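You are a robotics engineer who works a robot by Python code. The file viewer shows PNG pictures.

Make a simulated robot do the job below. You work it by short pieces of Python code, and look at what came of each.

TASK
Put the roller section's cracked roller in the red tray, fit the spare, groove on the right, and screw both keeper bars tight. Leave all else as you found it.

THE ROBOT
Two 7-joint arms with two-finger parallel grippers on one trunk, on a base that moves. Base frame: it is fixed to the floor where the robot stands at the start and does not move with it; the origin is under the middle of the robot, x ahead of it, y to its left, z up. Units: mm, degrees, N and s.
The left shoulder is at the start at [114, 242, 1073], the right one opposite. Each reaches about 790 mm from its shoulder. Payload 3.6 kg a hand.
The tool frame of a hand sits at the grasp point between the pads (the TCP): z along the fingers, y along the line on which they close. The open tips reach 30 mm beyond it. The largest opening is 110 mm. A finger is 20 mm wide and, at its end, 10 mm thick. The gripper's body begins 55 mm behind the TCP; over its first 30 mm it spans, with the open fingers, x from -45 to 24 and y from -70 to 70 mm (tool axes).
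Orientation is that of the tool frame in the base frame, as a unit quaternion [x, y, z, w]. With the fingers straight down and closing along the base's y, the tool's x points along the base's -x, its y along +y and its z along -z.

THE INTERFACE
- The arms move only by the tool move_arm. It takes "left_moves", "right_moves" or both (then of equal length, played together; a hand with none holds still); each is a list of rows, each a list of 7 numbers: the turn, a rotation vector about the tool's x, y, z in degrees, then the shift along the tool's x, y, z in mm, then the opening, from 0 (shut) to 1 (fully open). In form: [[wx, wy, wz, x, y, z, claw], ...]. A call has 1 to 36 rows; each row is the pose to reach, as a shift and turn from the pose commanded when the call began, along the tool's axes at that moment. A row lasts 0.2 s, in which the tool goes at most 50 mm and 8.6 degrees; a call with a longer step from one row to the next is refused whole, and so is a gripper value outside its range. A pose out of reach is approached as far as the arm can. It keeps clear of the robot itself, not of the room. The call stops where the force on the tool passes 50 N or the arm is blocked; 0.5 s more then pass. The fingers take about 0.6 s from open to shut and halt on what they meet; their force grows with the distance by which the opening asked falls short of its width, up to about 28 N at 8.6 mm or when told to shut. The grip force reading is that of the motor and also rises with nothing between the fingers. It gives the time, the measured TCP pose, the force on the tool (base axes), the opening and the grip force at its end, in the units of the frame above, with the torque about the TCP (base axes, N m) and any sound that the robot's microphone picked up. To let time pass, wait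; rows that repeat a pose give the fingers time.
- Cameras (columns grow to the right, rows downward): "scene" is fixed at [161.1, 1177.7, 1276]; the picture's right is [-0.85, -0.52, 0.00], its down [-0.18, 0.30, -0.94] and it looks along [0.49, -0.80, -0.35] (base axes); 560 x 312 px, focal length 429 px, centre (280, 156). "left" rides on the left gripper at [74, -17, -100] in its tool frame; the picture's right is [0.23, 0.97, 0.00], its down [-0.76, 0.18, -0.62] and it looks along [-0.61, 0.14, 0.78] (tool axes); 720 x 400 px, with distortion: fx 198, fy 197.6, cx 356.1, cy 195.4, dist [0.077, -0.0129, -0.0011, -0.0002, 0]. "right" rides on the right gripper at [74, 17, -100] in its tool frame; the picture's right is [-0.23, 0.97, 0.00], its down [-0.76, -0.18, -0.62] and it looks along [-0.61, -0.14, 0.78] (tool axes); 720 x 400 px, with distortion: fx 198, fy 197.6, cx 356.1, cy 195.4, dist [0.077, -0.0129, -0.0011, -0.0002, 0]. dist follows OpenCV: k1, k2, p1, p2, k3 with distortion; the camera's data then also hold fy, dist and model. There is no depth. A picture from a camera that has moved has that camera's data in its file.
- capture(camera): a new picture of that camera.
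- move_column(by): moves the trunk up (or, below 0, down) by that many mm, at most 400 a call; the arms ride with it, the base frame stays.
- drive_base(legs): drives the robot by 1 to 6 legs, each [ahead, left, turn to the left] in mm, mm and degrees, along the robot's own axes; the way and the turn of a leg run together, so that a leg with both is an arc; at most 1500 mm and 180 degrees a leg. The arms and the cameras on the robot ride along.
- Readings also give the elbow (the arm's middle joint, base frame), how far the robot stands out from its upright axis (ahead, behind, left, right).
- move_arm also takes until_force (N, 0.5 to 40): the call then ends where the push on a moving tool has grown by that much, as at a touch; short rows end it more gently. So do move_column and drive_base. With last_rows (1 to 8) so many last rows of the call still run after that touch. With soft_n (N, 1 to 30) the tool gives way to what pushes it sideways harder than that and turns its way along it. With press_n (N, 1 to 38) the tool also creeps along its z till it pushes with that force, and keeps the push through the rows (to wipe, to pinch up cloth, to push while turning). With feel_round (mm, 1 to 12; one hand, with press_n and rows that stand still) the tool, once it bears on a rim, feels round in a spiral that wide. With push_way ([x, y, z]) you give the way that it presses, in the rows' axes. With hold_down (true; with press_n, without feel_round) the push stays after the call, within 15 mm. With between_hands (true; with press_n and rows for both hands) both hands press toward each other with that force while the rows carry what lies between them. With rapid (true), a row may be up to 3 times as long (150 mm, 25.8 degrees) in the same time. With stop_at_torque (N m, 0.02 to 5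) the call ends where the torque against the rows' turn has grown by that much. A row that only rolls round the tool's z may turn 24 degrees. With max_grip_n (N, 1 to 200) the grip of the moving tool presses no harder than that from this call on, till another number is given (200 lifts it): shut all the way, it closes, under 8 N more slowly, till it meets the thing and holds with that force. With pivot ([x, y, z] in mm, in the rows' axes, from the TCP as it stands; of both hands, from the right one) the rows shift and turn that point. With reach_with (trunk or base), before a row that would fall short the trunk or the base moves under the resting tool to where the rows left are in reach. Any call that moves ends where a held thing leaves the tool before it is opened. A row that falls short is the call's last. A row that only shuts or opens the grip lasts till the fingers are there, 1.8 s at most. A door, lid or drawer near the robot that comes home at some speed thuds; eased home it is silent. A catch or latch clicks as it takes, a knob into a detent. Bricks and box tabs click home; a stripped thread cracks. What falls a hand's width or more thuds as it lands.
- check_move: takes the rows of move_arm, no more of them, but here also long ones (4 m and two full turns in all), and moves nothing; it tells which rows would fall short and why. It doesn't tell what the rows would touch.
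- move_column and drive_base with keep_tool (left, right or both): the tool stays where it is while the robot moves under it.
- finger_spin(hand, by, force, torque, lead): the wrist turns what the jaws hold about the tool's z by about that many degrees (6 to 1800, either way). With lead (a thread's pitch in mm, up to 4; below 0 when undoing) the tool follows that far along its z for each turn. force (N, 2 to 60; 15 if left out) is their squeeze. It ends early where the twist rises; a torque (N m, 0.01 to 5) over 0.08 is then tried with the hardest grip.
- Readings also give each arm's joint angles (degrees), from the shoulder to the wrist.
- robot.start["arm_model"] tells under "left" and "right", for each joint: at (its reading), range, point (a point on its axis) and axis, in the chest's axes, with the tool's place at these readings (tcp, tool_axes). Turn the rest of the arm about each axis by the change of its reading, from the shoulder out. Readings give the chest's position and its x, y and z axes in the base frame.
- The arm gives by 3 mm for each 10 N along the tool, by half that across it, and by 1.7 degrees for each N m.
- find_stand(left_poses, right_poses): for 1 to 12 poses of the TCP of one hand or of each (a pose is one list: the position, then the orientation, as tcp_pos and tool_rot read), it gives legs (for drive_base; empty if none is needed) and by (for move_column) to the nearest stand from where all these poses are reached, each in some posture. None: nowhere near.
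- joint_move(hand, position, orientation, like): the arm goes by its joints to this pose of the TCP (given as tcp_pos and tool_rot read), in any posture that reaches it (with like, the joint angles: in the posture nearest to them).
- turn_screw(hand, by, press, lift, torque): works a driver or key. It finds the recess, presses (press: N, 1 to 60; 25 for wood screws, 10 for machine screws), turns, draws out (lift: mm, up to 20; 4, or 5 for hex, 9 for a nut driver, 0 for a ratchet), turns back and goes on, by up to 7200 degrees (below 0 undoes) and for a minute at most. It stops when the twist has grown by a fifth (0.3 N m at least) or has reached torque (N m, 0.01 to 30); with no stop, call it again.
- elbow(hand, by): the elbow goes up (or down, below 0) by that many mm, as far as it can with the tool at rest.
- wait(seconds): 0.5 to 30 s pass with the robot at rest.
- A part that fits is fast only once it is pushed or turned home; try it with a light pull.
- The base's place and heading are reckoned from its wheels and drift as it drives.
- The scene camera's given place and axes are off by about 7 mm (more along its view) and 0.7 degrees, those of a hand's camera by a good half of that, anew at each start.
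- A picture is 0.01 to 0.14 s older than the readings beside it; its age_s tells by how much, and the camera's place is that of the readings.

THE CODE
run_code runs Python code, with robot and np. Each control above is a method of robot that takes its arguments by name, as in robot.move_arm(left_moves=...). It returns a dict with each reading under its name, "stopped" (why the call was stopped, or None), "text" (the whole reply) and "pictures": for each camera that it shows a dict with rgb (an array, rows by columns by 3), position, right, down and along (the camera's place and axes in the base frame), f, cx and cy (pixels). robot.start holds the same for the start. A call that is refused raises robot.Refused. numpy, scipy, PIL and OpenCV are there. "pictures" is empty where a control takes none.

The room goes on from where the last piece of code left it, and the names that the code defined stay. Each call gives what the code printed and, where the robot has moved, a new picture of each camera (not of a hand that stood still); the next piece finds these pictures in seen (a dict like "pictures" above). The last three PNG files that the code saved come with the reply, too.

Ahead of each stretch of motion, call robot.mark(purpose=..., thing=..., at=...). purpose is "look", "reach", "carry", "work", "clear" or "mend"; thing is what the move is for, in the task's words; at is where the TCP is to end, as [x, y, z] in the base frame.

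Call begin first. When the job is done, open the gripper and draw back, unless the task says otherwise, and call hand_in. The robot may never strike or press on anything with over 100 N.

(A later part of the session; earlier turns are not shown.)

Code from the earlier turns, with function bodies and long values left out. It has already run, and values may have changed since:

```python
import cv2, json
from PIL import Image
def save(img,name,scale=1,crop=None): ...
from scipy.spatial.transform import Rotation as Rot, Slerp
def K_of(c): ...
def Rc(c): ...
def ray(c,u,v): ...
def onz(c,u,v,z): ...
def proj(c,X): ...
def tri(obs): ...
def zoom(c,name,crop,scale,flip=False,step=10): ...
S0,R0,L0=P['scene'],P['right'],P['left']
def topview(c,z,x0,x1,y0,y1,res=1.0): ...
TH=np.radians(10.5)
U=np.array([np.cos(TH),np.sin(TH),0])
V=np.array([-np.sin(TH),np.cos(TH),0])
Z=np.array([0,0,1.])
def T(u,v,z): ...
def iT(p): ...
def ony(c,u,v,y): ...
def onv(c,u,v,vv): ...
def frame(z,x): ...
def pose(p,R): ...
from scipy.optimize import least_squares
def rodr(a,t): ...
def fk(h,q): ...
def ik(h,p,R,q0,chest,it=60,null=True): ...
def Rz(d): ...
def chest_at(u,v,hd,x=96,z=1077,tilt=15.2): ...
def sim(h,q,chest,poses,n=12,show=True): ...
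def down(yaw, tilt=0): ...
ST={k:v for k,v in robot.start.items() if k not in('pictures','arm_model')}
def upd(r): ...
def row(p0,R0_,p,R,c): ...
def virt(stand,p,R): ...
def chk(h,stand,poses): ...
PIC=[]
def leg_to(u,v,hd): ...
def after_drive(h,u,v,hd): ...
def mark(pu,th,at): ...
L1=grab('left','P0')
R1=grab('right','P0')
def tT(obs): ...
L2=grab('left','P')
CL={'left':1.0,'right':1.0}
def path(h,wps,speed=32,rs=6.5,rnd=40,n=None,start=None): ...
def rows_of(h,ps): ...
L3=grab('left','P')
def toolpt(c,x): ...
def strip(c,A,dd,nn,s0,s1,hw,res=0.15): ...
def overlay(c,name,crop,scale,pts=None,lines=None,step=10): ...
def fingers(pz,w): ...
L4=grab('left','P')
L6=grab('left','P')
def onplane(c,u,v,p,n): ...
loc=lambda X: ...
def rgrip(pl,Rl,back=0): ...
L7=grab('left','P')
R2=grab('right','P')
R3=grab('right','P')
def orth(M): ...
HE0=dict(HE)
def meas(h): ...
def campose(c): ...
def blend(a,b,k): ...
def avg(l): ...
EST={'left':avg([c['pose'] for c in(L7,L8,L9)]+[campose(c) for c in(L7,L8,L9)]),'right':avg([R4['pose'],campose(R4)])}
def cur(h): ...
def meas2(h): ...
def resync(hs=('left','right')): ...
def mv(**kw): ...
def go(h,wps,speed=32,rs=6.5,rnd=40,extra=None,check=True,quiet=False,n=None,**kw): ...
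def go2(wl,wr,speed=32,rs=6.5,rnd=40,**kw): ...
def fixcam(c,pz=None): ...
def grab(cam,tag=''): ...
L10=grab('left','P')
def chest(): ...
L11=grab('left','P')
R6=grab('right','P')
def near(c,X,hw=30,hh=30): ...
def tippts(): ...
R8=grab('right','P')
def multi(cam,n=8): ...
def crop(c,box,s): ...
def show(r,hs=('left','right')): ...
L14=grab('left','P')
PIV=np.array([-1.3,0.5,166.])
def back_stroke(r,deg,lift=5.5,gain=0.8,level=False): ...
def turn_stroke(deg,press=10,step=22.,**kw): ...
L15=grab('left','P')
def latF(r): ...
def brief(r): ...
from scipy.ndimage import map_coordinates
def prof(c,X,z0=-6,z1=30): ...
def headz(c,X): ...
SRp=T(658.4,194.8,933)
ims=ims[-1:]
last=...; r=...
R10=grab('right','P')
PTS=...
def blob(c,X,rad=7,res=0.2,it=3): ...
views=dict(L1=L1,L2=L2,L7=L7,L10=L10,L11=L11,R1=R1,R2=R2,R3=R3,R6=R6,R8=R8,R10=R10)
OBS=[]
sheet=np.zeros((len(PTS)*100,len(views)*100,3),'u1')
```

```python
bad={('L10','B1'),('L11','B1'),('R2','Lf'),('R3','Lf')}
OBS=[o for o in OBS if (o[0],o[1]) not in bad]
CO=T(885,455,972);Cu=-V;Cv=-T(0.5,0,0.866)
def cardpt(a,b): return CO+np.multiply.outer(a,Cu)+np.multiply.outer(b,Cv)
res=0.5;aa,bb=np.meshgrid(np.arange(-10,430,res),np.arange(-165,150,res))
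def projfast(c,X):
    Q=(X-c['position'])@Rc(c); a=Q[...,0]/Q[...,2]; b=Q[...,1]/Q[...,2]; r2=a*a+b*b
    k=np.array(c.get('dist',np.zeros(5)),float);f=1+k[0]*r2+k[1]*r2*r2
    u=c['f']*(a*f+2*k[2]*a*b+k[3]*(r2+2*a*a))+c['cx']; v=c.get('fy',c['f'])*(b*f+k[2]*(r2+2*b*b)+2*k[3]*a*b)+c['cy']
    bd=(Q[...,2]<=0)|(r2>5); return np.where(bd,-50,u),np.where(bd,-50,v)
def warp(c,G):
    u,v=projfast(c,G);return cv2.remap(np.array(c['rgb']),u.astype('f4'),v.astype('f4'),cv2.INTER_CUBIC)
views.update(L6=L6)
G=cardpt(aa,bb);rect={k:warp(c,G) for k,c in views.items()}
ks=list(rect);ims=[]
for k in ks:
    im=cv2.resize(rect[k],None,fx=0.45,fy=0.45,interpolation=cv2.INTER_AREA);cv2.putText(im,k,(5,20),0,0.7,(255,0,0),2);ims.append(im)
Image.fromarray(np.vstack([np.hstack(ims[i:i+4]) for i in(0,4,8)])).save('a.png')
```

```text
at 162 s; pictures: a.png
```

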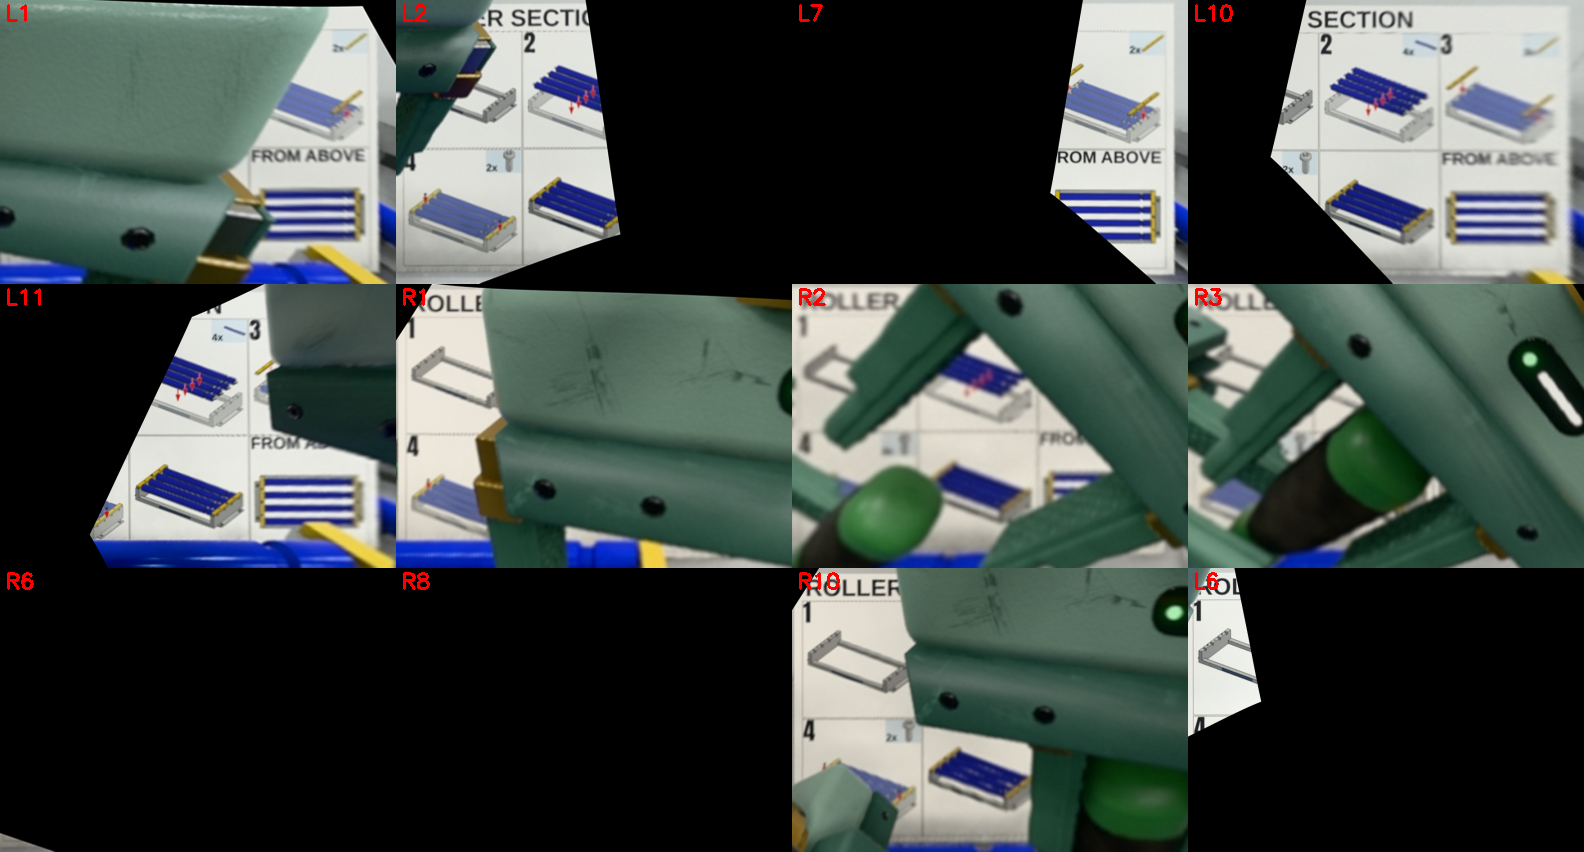

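```python
gray={k:cv2.GaussianBlur(cv2.cvtColor(v,cv2.COLOR_RGB2GRAY).astype('f4'),(0,0),3) for k,v in rect.items()}
def valid(v):
    v=v.astype(int);green=(v[...,1]>v[...,0]+12)&(v[...,1]>v[...,2]+3);return ~(green|(v.sum(2)<30))
val={k:valid(v) for k,v in rect.items()}
COBS=[];CP={};hw=30
for y in range(50,540,55):
  for x in range(45,840,55):
    ok=[k for k in rect if val[k][y-hw-8:y+hw+8,x-hw-8:x+hw+8].mean()>0.995]
    if len(ok)<2: continue
    ref=ok[0];tp=gray[ref][y-hw:y+hw,x-hw:x+hw];gy,gx=np.gradient(tp)
    if np.linalg.eigvalsh([[np.mean(gx*gx),np.mean(gx*gy)],[np.mean(gx*gy),np.mean(gy*gy)]])[0]<2.5: continue
    l=[]
    for k in ok:
        m=cv2.matchTemplate(gray[k][y-hw-14:y+hw+14,x-hw-14:x+hw+14],tp,cv2.TM_CCOEFF_NORMED);i,j=np.unravel_index(m.argmax(),m.shape)
        if m.max()<0.95 or i in(0,28) or j in(0,28): continue
        di=0.5*(m[i-1,j]-m[i+1,j])/(m[i-1,j]-2*m[i,j]+m[i+1,j]);dj=0.5*(m[i,j-1]-m[i,j+1])/(m[i,j-1]-2*m[i,j]+m[i,j+1])
        l.append((k,(x,y),proj(views[k],cardpt(-10+(x+j+dj-14)*res,-165+(y+i+di-14)*res))[0]))
    if len(l)>1: COBS+=l;CP[(x,y)]=np.array([-10+x*res,-165+y*res])
print(len(CP),len(COBS),{k:sum(o[0]==k for o in COBS) for k in views})
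BH={'left':[(218.3,222.6),(293.6,232.4),(443.4,254.5),(499.2,263.5)],'right':[(215.8,268.7),(269.2,260.2),(411.6,239.2),(481.8,230.1)]}
FT={'left':[((10,-31.05,30),(314.6,142.2)),((10,31.05,30),(399,160.6)),((-10,31.05,30),(390.5,181)),((10,55.1,30),(428.3,166.3)),((-10,55.1,30),(417.6,186)),((10,-55.1,30),(279,134))],
    'right':[((10,26.9,30),(389.3,148)),((10,55.05,30),(428.5,139.5)),((10,-55.05,30),(282.5,170.3)),((-10,-55.05,30),(293,190)),((10,-23.6,30),(321,161))]}
vn=list(views);pn=list(PTS);cn=list(CP)
def unpack(x):
    i=0;he={}
    for h in('left','right'):
        he[h]=(HE0[h][0]+x[i:i+3],Rot.from_rotvec(np.radians(x[i+3:i+6])).as_matrix()@HE0[h][1]);i+=6
    dp=x[i:i+6*len(vn)].reshape(-1,6);i+=dp.size
    X=x[i:i+3*len(pn)].reshape(-1,3);i+=X.size
    C=x[i:i+2*len(cn)].reshape(-1,2);i+=C.size
    return he,dp,X,C,x[i:i+3],x[i+3:i+7]
def camof(c,he,p,R):
    t,M=he[c['cam']];A=R@M;return dict(c,position=p+R@t,right=A[:,0],down=A[:,1],along=A[:,2])
def resid(x,verbose=False):
    he,dp,X,C,pl,bh=unpack(x);out=[x[0:3]/3,x[3:6]/0.4,x[6:9]/3,x[9:12]/0.4,(dp[:,:3]/0.55).ravel(),(dp[:,3:]/0.08).ravel()]
    cams={k:camof(views[k],he,views[k]['pose'][0]+dp[i,:3],Rot.from_rotvec(np.radians(dp[i,3:])).as_matrix()@views[k]['pose'][1]) for i,k in enumerate(vn)}
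    a=np.array([np.array(projfast(cams[k],PTS[n]+X[pn.index(n)]))-uv for k,n,uv in OBS]);Cn=np.cross(Cu,Cv)
    ab=np.array([CP[n] for n in cn])+C;W=cardpt(ab[:,0],ab[:,1])+np.outer(pl[0]+pl[1]*ab[:,0]/100+pl[2]*ab[:,1]/100,Cn)
    b=np.vstack([np.array(projfast(cams[k],W[ix])).T-uv for k,(ix,uv) in CG.items()])
    f=[];g=[]
    for h,c in(('left',L1),('right',R1)):
        cc=camof(c,he,np.zeros(3),np.eye(3))
        f.append(np.array(projfast(cc,np.array([[24+bh[0],y,-65+bh[1]] for y in(-50-bh[2],-25-bh[3],25+bh[3],50+bh[2])]))).T-BH[h])
        g.append(np.array(projfast(cc,np.array([t[0] for t in FT[h]],float))).T-[t[1] for t in FT[h]])
    zs=X[:4,2];out+=[a.ravel()/0.25,b.ravel()/0.35,np.vstack(f).ravel()/0.4,np.vstack(g).ravel()/1.0,(zs-zs.mean())/0.2,[(X[4,2]-X[5,2])/0.2]]
    if verbose: print('rms',a.std(),b.std(),'\nbody',np.vstack(f).round(1).tolist(),'\ntips',np.vstack(g).round(1).tolist())
    return np.concatenate(out)
CG={k:([cn.index(o[1]) for o in COBS if o[0]==k],np.array([o[2] for o in COBS if o[0]==k])) for k in vn if any(o[0]==k for o in COBS)}
sol=least_squares(resid,np.zeros(12+6*len(vn)+3*len(pn)+2*len(cn)+7),loss='soft_l1',f_scale=2)
resid(sol.x,True);sd=np.sqrt(np.diag(np.linalg.inv(sol.jac.T@sol.jac)))
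print(sol.x[:12].reshape(2,6),sd[:12].reshape(2,6));he,dp,X,C,pl,bh=unpack(sol.x);print(dp.round(2),pl,bh)
for i,n in enumerate(pn): print(n,iT(PTS[n]+X[i]).round(1))
```

```text
52 140 {'L1': 15, 'L2': 21, 'L7': 14, 'L10': 38, 'L11': 21, 'R1': 7, 'R2': 10, 'R3': 1, 'R6': 0, 'R8': 0, 'R10': 12, 'L6': 1}
rms 0.07830752724479814 0.10832386376215164 
body [[0.0, 0.1], [-0.0, 0.1], [0.0, -0.1], [0.0, -0.2], [0.0, 0.3], [0.0, 0.1], [-0.0, -0.1], [-0.0, -0.2]] 
tips [[1.5, 0.1], [-0.6, -0.8], [-0.9, 0.1], [-0.3, -0.5], [-0.6, 0.3], [1.7, 0.3], [-2.1, 0.2], [-1.3, -0.3], [1.2, -0.2], [1.6, -0.2], [0.8, 1.2]]
[[-0.341 -0.484 -4.56  -0.321  0.08  -0.013]
 [ 3.671  2.69  -5.173  0.111 -0.149  0.144]] [[0.255 0.26  0.349 0.059 0.066 0.07 ]
 [0.278 0.311 0.38  0.06  0.072 0.079]]
[[ 0.2   0.04 -0.08  0.05  0.03  0.02]
 [-0.36  0.34  0.37 -0.05  0.03 -0.02]
 [-0.02 -0.   -0.44  0.02  0.06  0.02]
 [-0.32 -0.06  0.43 -0.1  -0.03  0.03]
 [-0.13  0.06  0.09  0.01 -0.05 -0.05]
 [ 0.39  0.33 -0.12 -0.01 -0.01 -0.  ]
 [-0.44 -0.57 -0.31 -0.02  0.03 -0.02]
 [-0.04 -0.42 -0.11 -0.04  0.02 -0.  ]
 [ 0.7   0.02  0.17 -0.03 -0.04  0.06]
 [ 0.05  0.19  0.03  0.01 -0.    0.02]
 [ 0.37  0.68 -0.    0.1  -0.04 -0.09]
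 [-0.3  -0.65 -0.   -0.    0.   -0.02]] [-1.12   0.254  0.047] [-0.979  1.452 -3.888  0.307]
Rn [594.8 194.2 931. ]
Rf [722.4 194.3 930.9]
Ln [594.8 657.7 931. ]
Lf [722.8 657.6 931. ]
B1 [539.  111.6 863.8]
B2 [539.   71.8 863.8]
at 162 s; pictures: none, as the robot has not moved
```

```python
HE=he
for c in PIC+[L0,R0]:
    if c['cam']!='scene': c.update(fixcam(c))
for i,k in enumerate(vn):
    c=views[k];c.update(fixcam(c,(c['pose'][0]+dp[i,:3],Rot.from_rotvec(np.radians(dp[i,3:])).as_matrix()@c['pose'][1])))
def ortho(c,z,u0,u1,v0,v1,res=0.25,st=10,lab=20):
    us=np.arange(u1,u0,-res);vs=np.arange(v1,v0,-res)
    G=T(0,0,z)+us[:,None,None]*U+vs[None,:,None]*V
    im=warp(c,G)
    for u in range(int(u0//st+1)*st,int(u1),st):
        if u%lab==0: cv2.putText(im,str(u),(0,int((u1-u)/res)+4),0,0.4,(255,0,0),1)
        for v in range(int(v0//st+1)*st,int(v1),st): cv2.circle(im,(int(round((v1-v)/res)),int(round((u1-u)/res))),1,(255,0,0),-1)
    for v in range(int(v0//lab+1)*lab,int(v1),lab): cv2.putText(im,str(v),(int((v1-v)/res)-12,12),0,0.4,(255,0,0),1)
    return im
def sv(im,n): Image.fromarray(im).save(n)
sv(np.hstack([ortho(R6,931,640,800,140,260,0.2),ortho(R6,914,640,800,140,260,0.2)]),'a.png')
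sv(np.hstack([ortho(R6,850,450,1000,-140,220,0.7,50,50),ortho(R6,882,450,1000,-140,220,0.7,50,50),ortho(R2,882,450,1000,-140,220,0.7,50,50)]),'b.png')
sv(np.hstack([ortho(R1,931,520,680,140,260,0.2),ortho(R1,914,520,680,140,260,0.2)]),'c.png')
print('table corner',tT([(R1,108.5,165),(R6,605,140.5),(R8,536,206),(R10,67,109)]))
print('spare tip',tT([(R1,208.3,130.3),(R10,165.5,60),(L10,308.3,91.6),(R6,475.5,160.5)]))
print('foot',tT([(L4,230,142),(L3,263,116),(L2,294,149),(L6,286,101)]))
```

```text
table corner (array([ 468.8, -235.1,  848.1]), [2.7, 1.1, 2.1, 1.3])
spare tip (array([502.5,  -2.3, 882. ]), [0.5, 2.4, 1.6, 1.5])
foot (array([1005. ,  469.2,  853.9]), [0.6, 1.1, 2.1, 2.5])
at 162 s; pictures: a.png, b.png, c.png
```

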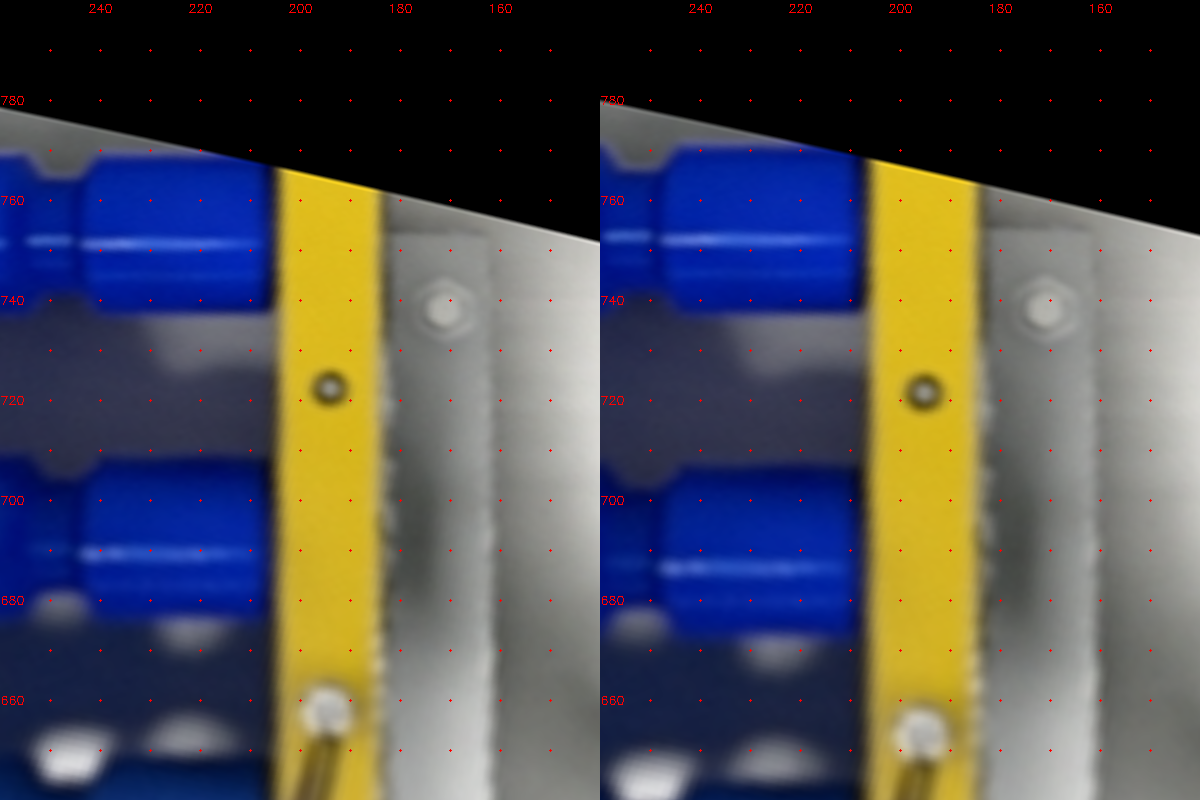

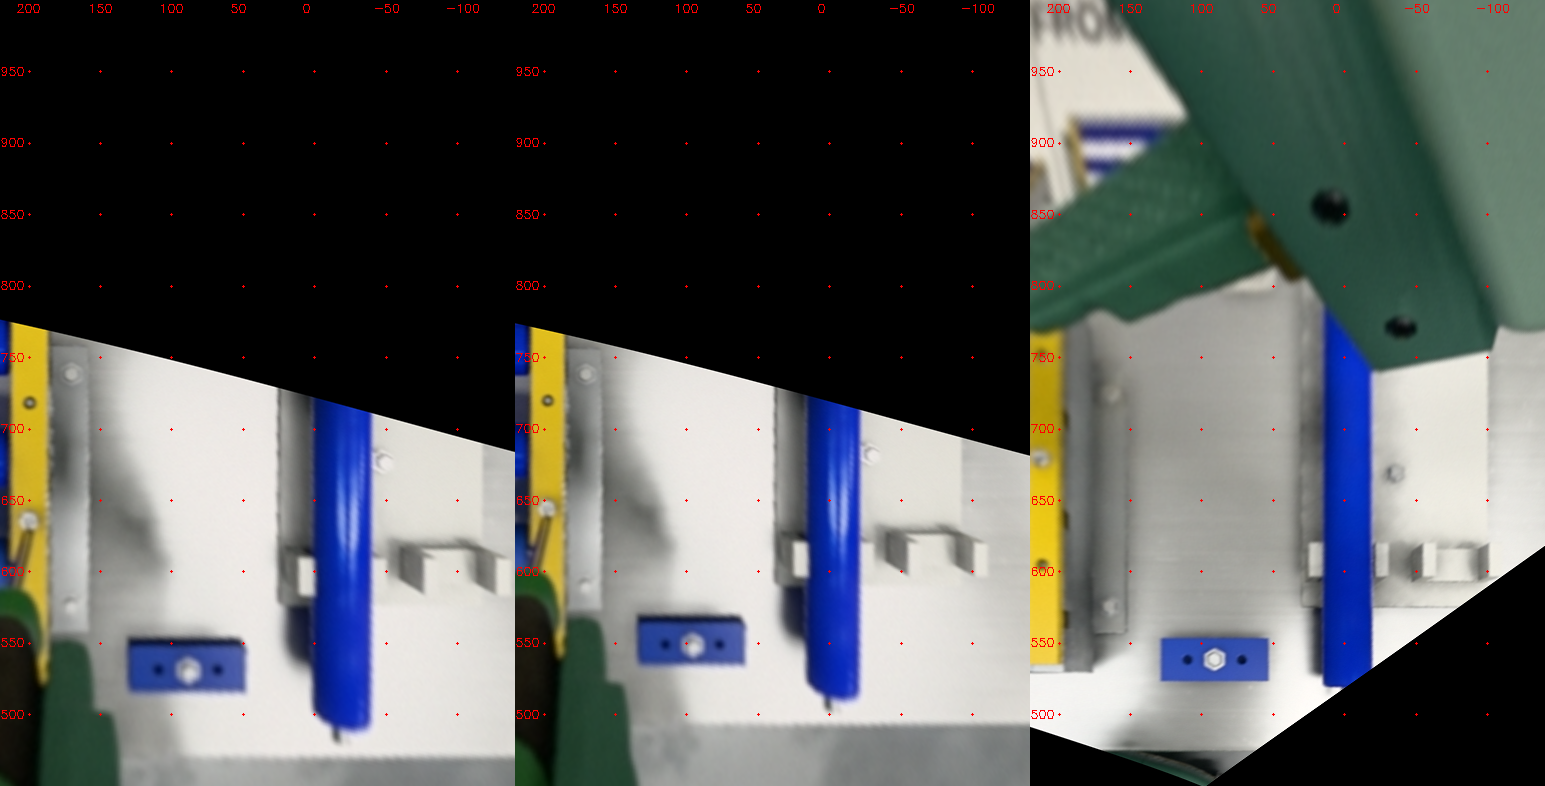

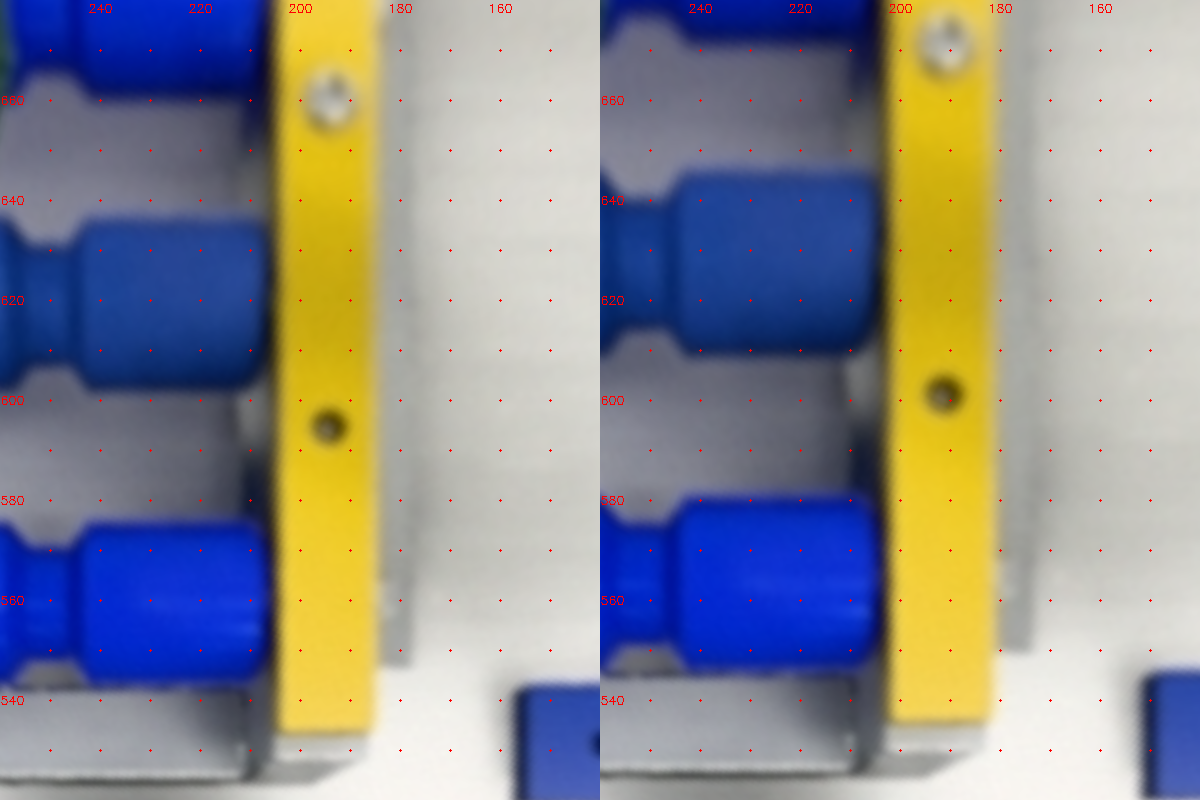

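```python
p,R=meas2('right');EST['right']=(p-Z*2.7,R);print(iT(R[:,0]))
BARR=T(658.7,194.2,931)
mark('clear',"right keeper bar's screw",T(560,-130,1150))
go('right',[(p+Z*45,R),(T(610,60,1150),down(-45))],rnd=25)
mark('reach',"right keeper bar",BARR+Z*22)
go2([(T(659,225,1000),down(-25,8),0.34),(BARR+Z*60,down(0),0.34),(BARR+Z*38,down(0),0.34)],[(T(560,-130,1150),down(-130))],rs=7.5,rnd=20)
L16=grab('left','P')
print([iT(blob(L16,X)[2]).round(1) for X in(BARR-64*U,BARR+64*U)])
zoom(L16,'a.png',(290,90,430,230),7)
```

```text
[-0.969  0.249 -0.   ]
t 163.8 stopped: None
  right uvz [ 610.1   59.2 1148.6] est [ 610.3   59.6 1149.5] z [-0.001  0.003 -1.   ] x [-0.709  0.705  0.003] F [-1.   0.4 -0.5]  Tq [-0.02 -0.01 -0.01] w 29.1 g 28.0 q [151.5, 26.3, -104.8, 88.7, -91.2, 121.9, -132.0]
   ["right joints allow a turn about the tool's z of: [300.0, -40.0]"]
t 167.3 stopped: None
  left uvz [659.8 194.2 968.1] est [659.2 194.2 968.6] z [-0.004  0.004 -1.   ] x [-1.    -0.003  0.004] F [0.3 0.6 0. ]  Tq [-0.01 -0.03 -0.04] w 38.5 g 0.0 q [128.5, 14.8, -102.8, 95.3, 142.3, -98.7, 121.7]
  right uvz [ 560.  -129.8 1148.6] est [ 559.8 -130.  1149.8] z [ 0.002  0.001 -1.   ] x [0.643 0.766 0.002] F [-0.7 -0.1 -0.7]  Tq [ 0.03 -0.01  0.03] w 29.1 g 27.6 q [159.2, 50.7, -115.8, 91.7, -108.0, 136.0, -77.5]
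   ["left joints allow a turn about the tool's z of: [340.0, -80.0]", "right joints allow a turn about the tool's z of: [260.0, -90.0]"]
[array([594.6, 193.9, 931. ]), array([723.1, 193. , 931. ])]
at 167 s; pictures: scene, right, left, a.png
```

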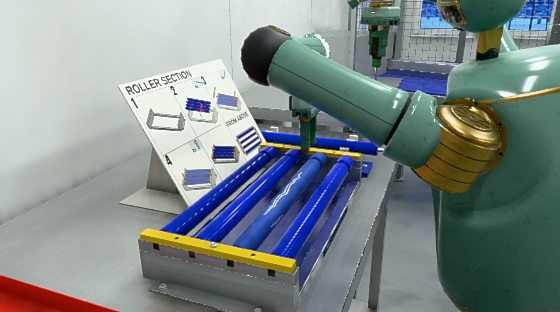

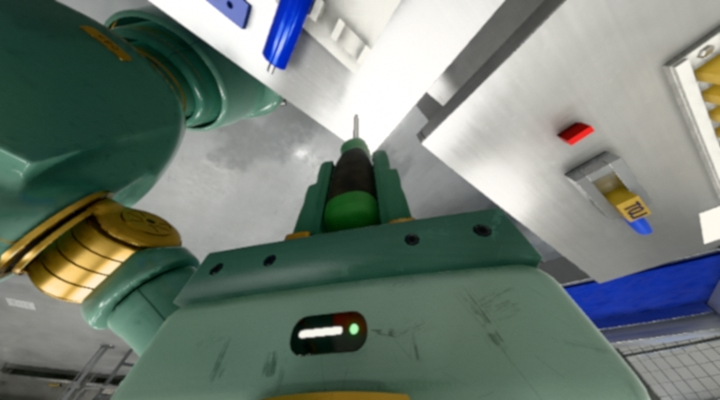

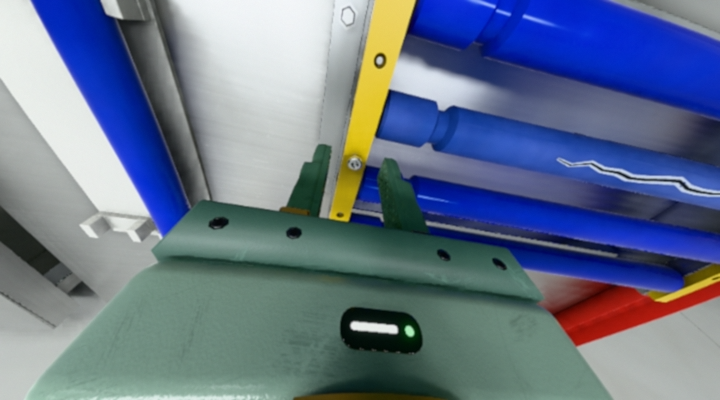

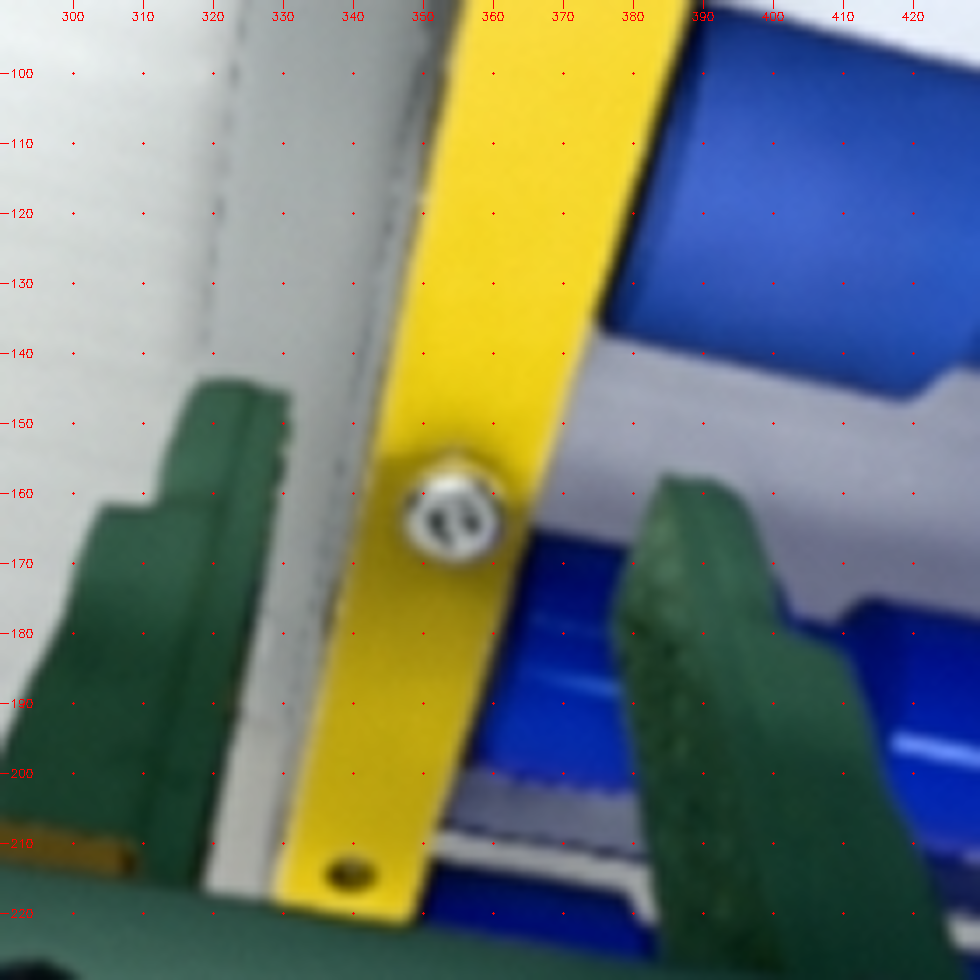

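```python
go('left',[(BARR+T(0,-0.3,22.8),down(0),0.28)],speed=10,extra=[0,0])
BARR_POSE=cur('left');L17=grab('left','P')
mark('carry',"right keeper bar",T(688,92,883))
p,R=cur('left')
r=go('left',[(p+Z*22,R)],speed=4,until_force=12)
L18=grab('left','P');S6=grab('scene')
sv(np.hstack([crop(c,(300,30,420,230),5) for c in(L17,L18)]),'a.png');zoom(S6,'b.png',(250,110,380,180),11)
```

```text
t 168.9 stopped: None
  left uvz [658.5 194.1 953.5] est [659.  193.9 953.8] z [-0.002  0.    -1.   ] x [-1.    -0.003  0.002] F [-0.2 -0.2 -0.7] ('Fm', array([ 0.11, -0.1 , -0.3 ])) Tq [ 0.02 -0.02 -0.02] w 18.0 g 28.4 q [125.3, 15.1, -101.9, 96.1, 139.0, -98.3, 122.7]
   ["left joints allow a turn about the tool's z of: [340.0, -80.0]"]
t 170.7 stopped: None
  left uvz [659.6 194.7 975.3] est [659.  194.2 975.5] z [-0.002  0.    -1.   ] x [-1.    -0.003  0.002] F [0.1 0.5 0. ]  Tq [0.01 0.01 0.03] w 18.0 g 28.2 q [127.9, 15.1, -101.3, 95.1, 142.6, -100.4, 122.6]
   ["left joints allow a turn about the tool's z of: [340.0, -80.0]"]
at 171 s; pictures: scene, left, a.png, b.png
```

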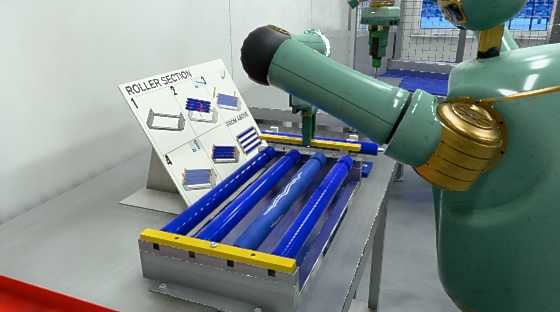

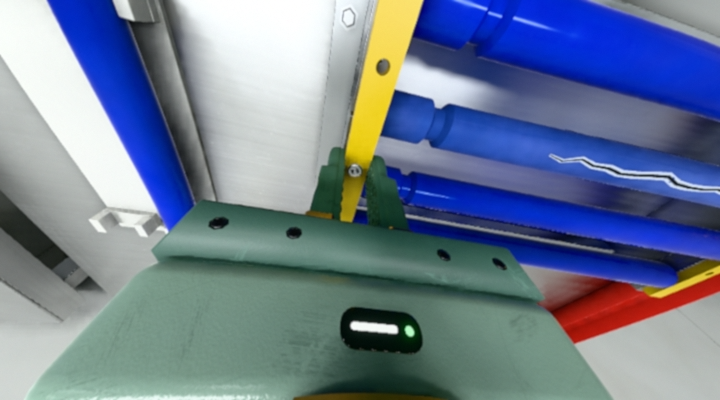

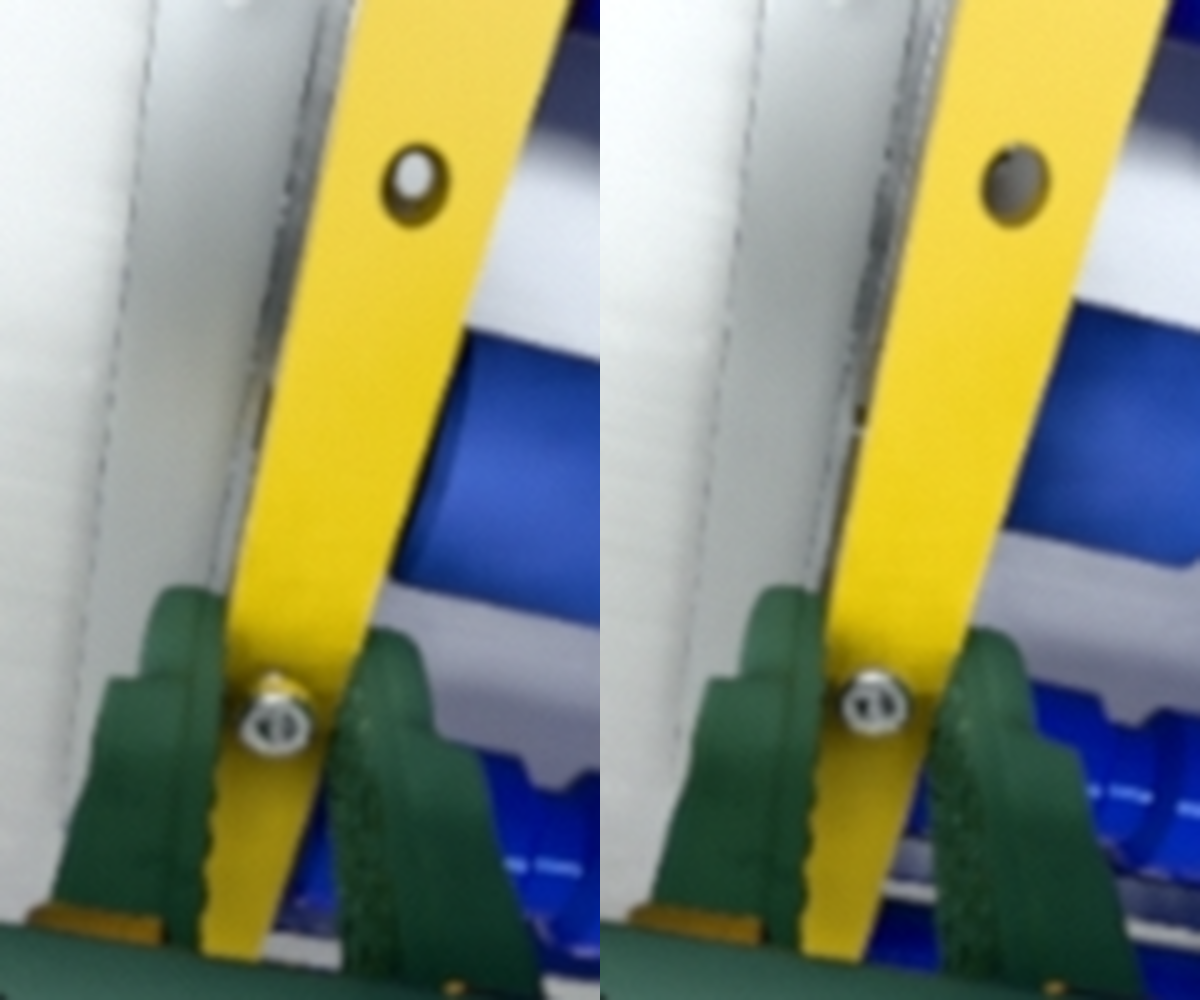

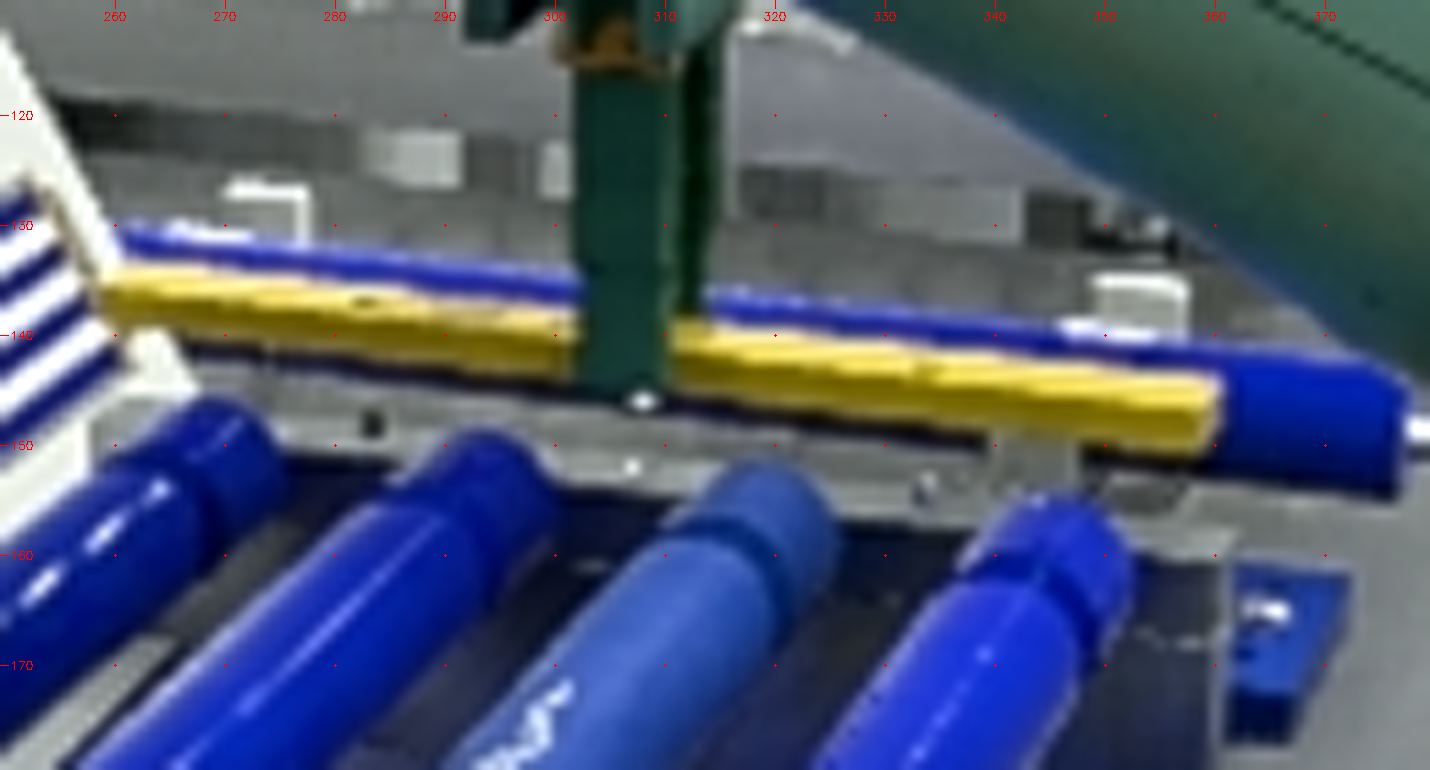

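```python
PR=T(685,93,882.8);RR=down(-19)
mark('carry',"right keeper bar",PR)
go('left',[(T(680,100,980),down(-17)),(PR+Z*14,RR)],speed=24,rnd=30)
L19=grab('left','P')
sv(ortho(L19,850,520,850,-20,220,0.35),'a.png')
sv(ortho(L19,921,560,760,160,260,0.2),'b.png')
```

```text
t 172.9 stopped: None
  left uvz [684.7  92.5 895.2] est [685.3  92.9 896.4] z [-0.004  0.001 -1.   ] x [-0.946  0.324  0.004] F [ 0.5 -0.2 -0.8]  Tq [-0.03  0.03  0.02] w 18.0 g 28.3 q [112.7, -4.1, -99.1, 67.1, 132.3, -101.4, 97.5]
   ["left joints allow a turn about the tool's z of: [300.0, -100.0]"]
at 173 s; pictures: scene, left, a.png, b.png
```

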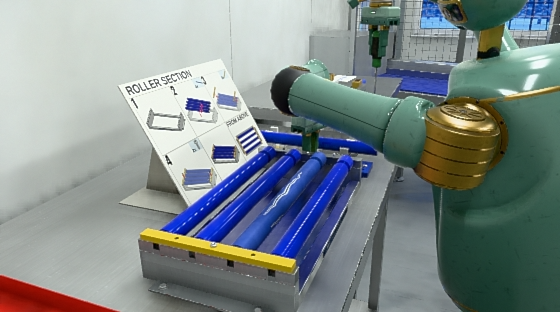

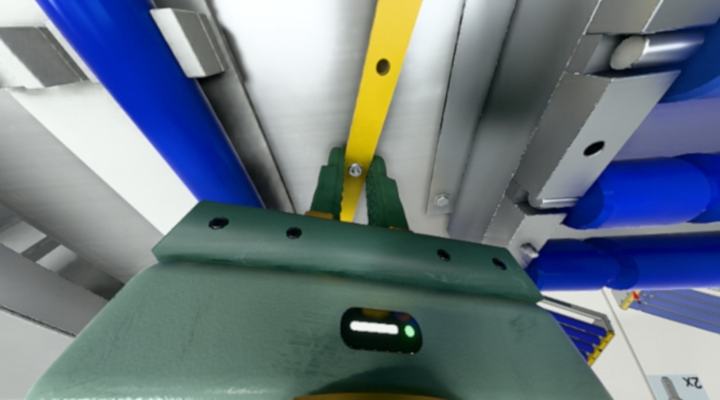

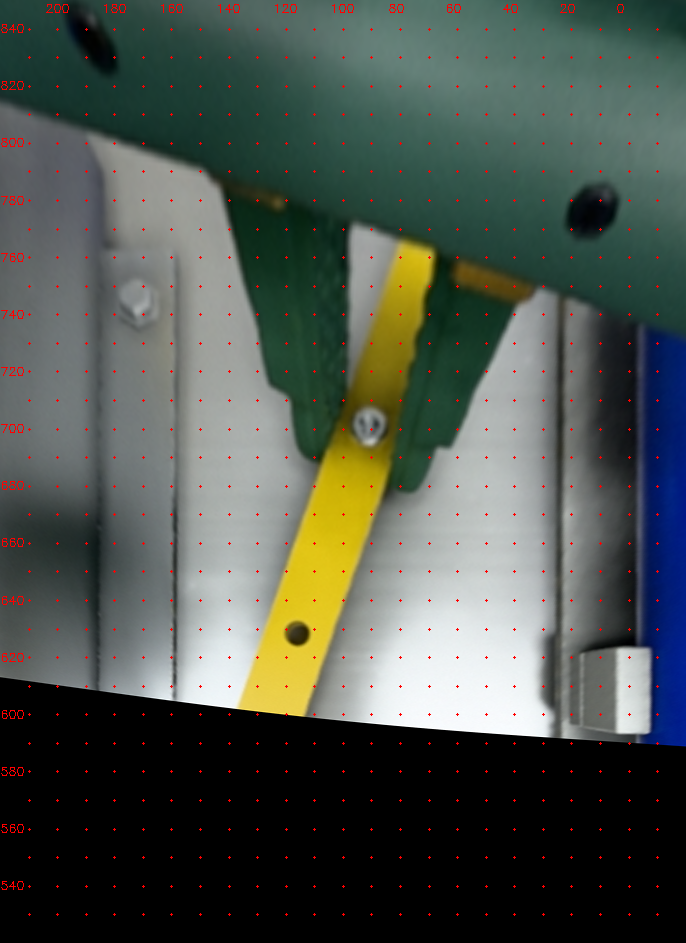

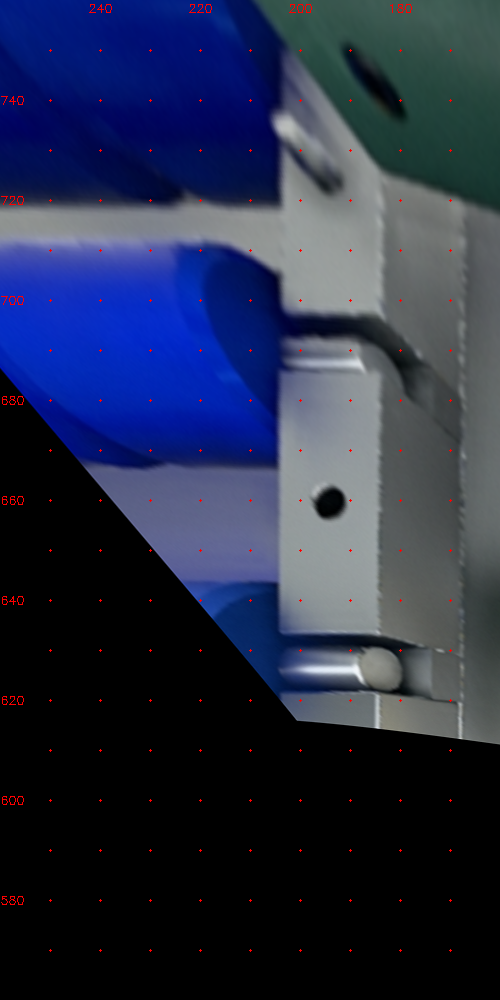

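```python
p,R=cur('left')
r=go('left',[(p-Z*17,RR)],speed=2.5,until_force=3)
L20=grab('left','P')
sv(np.hstack([crop(c,(300,30,420,230),5) for c in(L19,L20)]),'a.png')
```

```text
t 175.1 stopped: stopped in row 8 (left hand): the force on the tool changed by as much as was asked; the commanded pose now lies on the row's line, as far along as the tool got
  left uvz [686.2  94.  882.4] est [686.2  93.9 882.1] z [-0.002  0.001 -1.   ] x [-0.946  0.324  0.002] F [0.3 1.1 0. ]  Tq [-0.03  0.02  0.01] w 18.0 g 27.7 q [111.1, -4.0, -99.6, 67.3, 130.4, -100.0, 97.1]
   ["left joints allow a turn about the tool's z of: [300.0, -100.0]", "stopped in row 8 (left hand): the force on the tool changed by as much as was asked; the commanded pose now lies on the row's line, as far along as the tool got"]
at 175 s; pictures: scene, left, a.png
```

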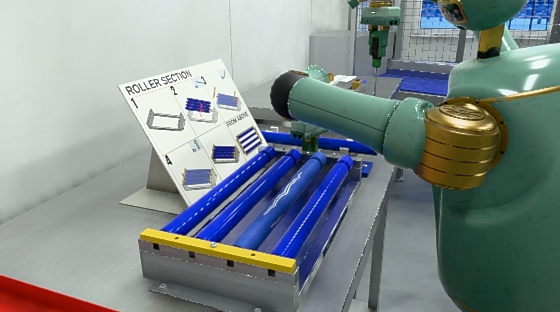

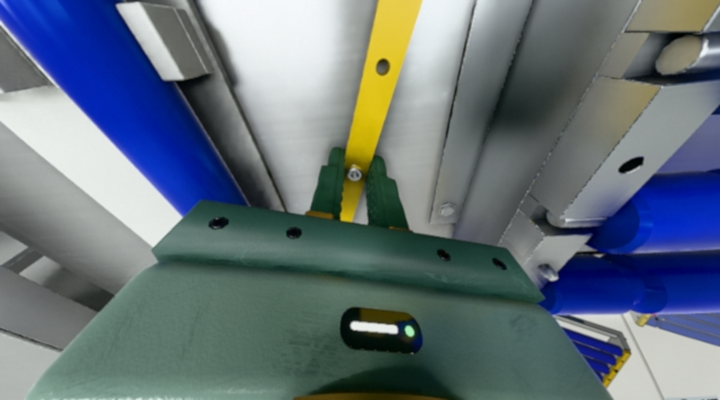

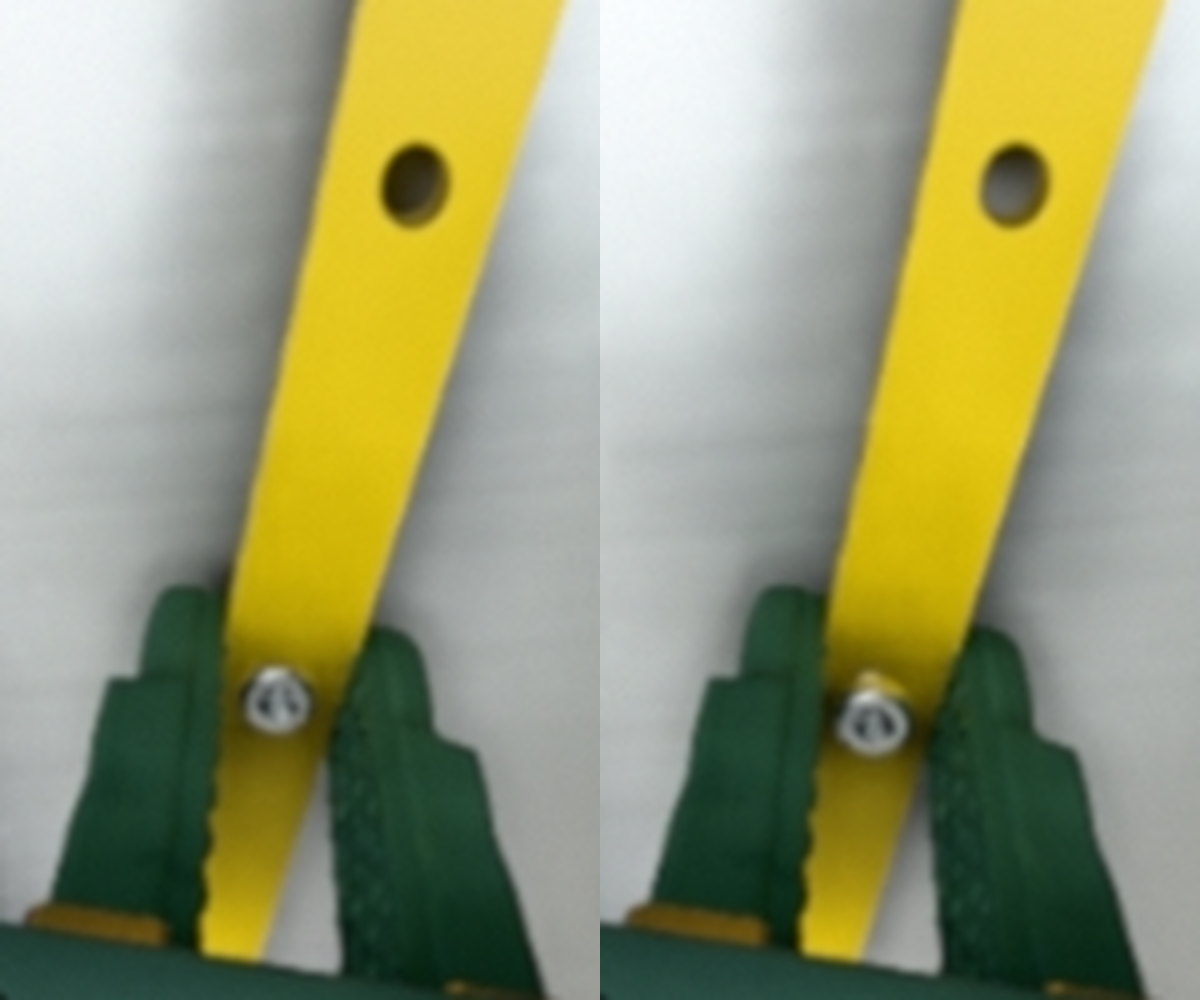

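```python
EST['left']=(T(685.6,93.2,882.3),cur('left')[1]);BARR_PARK=(iT(cur('left')[0]),-19)
p,R=cur('left')
A=(172,565,0)
pl,Rl=virt(A,T(659,748,1010),down(-90,30));pr,Rr=virt(A,T(658.7,657.7,1135),down(-270))
print(iT(pl),iT(pr))
mark('clear',"right keeper bar",p+Z*110)
CL['left']=0.33
ps=[(p,R,0.33)]+path('left',[(p+Z*110,R,0.33),(T(687,170,1010),down(-40,8),0.33)],rnd=35)
r=mv(left_moves=rows_of('left',ps));show(r,('left',));L21=grab('left','P')
mark('carry',"screwdriver to the left keeper bar's screw",T(658.7,657.7,1110))
go2([(T(689,300,1012),down(-75,20)),(pl,Rl)],[(T(620,40,1145),down(-210)),(pr,Rr)],rs=7.5,rnd=100)
L22=grab('left','P');R11=grab('right','P')
def drive(stand):
    b0=list(ST['robot x, y, heading'])
    r=robot.drive_base(legs=[leg_to(stand[0],stand[1],stand[2]+np.degrees(TH))]);upd(r);b1=ST['robot x, y, heading']
    for h in('left','right'):
        p,R=EST[h];M=Rz(b1[2]-b0[2]);pre=(M@(p-[b0[0],b0[1],0])+[b1[0],b1[1],0],M@R);m=meas2(h)
        print(h,m[0]-pre[0]);EST[h]=blend(pre,m,0.4)
    show(r);print(b1,iT([b1[0],b1[1],0]),r['stands out']);return r
r=drive(A)
L23=grab('left','A');R12=grab('right','A')
```

```text
[ 689.802  358.174 1010.   ] [ 666.902  270.825 1135.   ]
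t 177.8 stopped: None
  left uvz [ 686.   171.4 1009.2] est [ 687.   170.4 1009.6] z [ 0.111 -0.097 -0.989] x [-0.755  0.639 -0.147] F [-0.2 -0.1  0.5]  Tq [-0.03 -0.    0.01] w 35.7 g 0.1 q [122.1, 14.5, -89.1, 90.7, 134.8, -108.7, 86.3]
   ["left joints allow a turn about the tool's z of: [290.0, -120.0]"]
t 182.6 stopped: None
  left uvz [ 689.7  359.  1009.5] est [ 689.9  358.5 1010. ] z [-0.123 -0.482 -0.867] x [ 0.215  0.84  -0.498] F [ 0.  -0.9 -0.9]  Tq [ 0.02 -0.04 -0.03] w 35.7 g 0.0 q [96.4, 55.9, -59.5, 112.5, 144.1, -106.4, 3.5]
  right uvz [ 666.8  271.1 1134.8] est [ 666.7  270.9 1134.9] z [ 0.004  0.    -1.   ] x [-0.246 -0.969 -0.002] F [ 0.4  0.  -1.3]  Tq [ 0.04 -0.03 -0.03] w 29.1 g 27.8 q [136.9, -11.1, -85.3, 55.1, -112.4, 133.7, 111.2]
   ["left joints allow a turn about the tool's z of: [210.0, -210.0]", "right joints allow a turn about the tool's z of: [80.0, -280.0]"]
left [-6.101  0.888  0.15 ]
right [-5.548  1.53  -0.413]
t 184.9 stopped: None
  left uvz [ 659.3  749.6 1010.3] est [ 662.7  748.2 1010.1] z [ 0.002 -0.497 -0.868] x [-0.002  0.868 -0.497] F [ 0.3  0.3 -0.7]  Tq [ 0.07 -0.01  0.01] w 35.7 g 0.1 q [96.4, 55.9, -59.5, 112.5, 144.1, -106.4, 3.5]
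  right uvz [ 659.6  659.7 1134.1] est [ 662.   657.8 1134.7] z [ 0.003 -0.    -1.   ] x [ 0.005 -1.     0.   ] F [-0.8  1.   0. ]  Tq [0.01 0.04 0.02] w 29.1 g 28.1 q [136.9, -11.1, -85.4, 55.0, -112.4, 133.8, 111.1]
   []
[70.9, 589.3, 10.2] [177.104 566.512   0.   ] [538.0, 318.0, 561.0, 305.0]
at 185 s; pictures: scene, right, left
```

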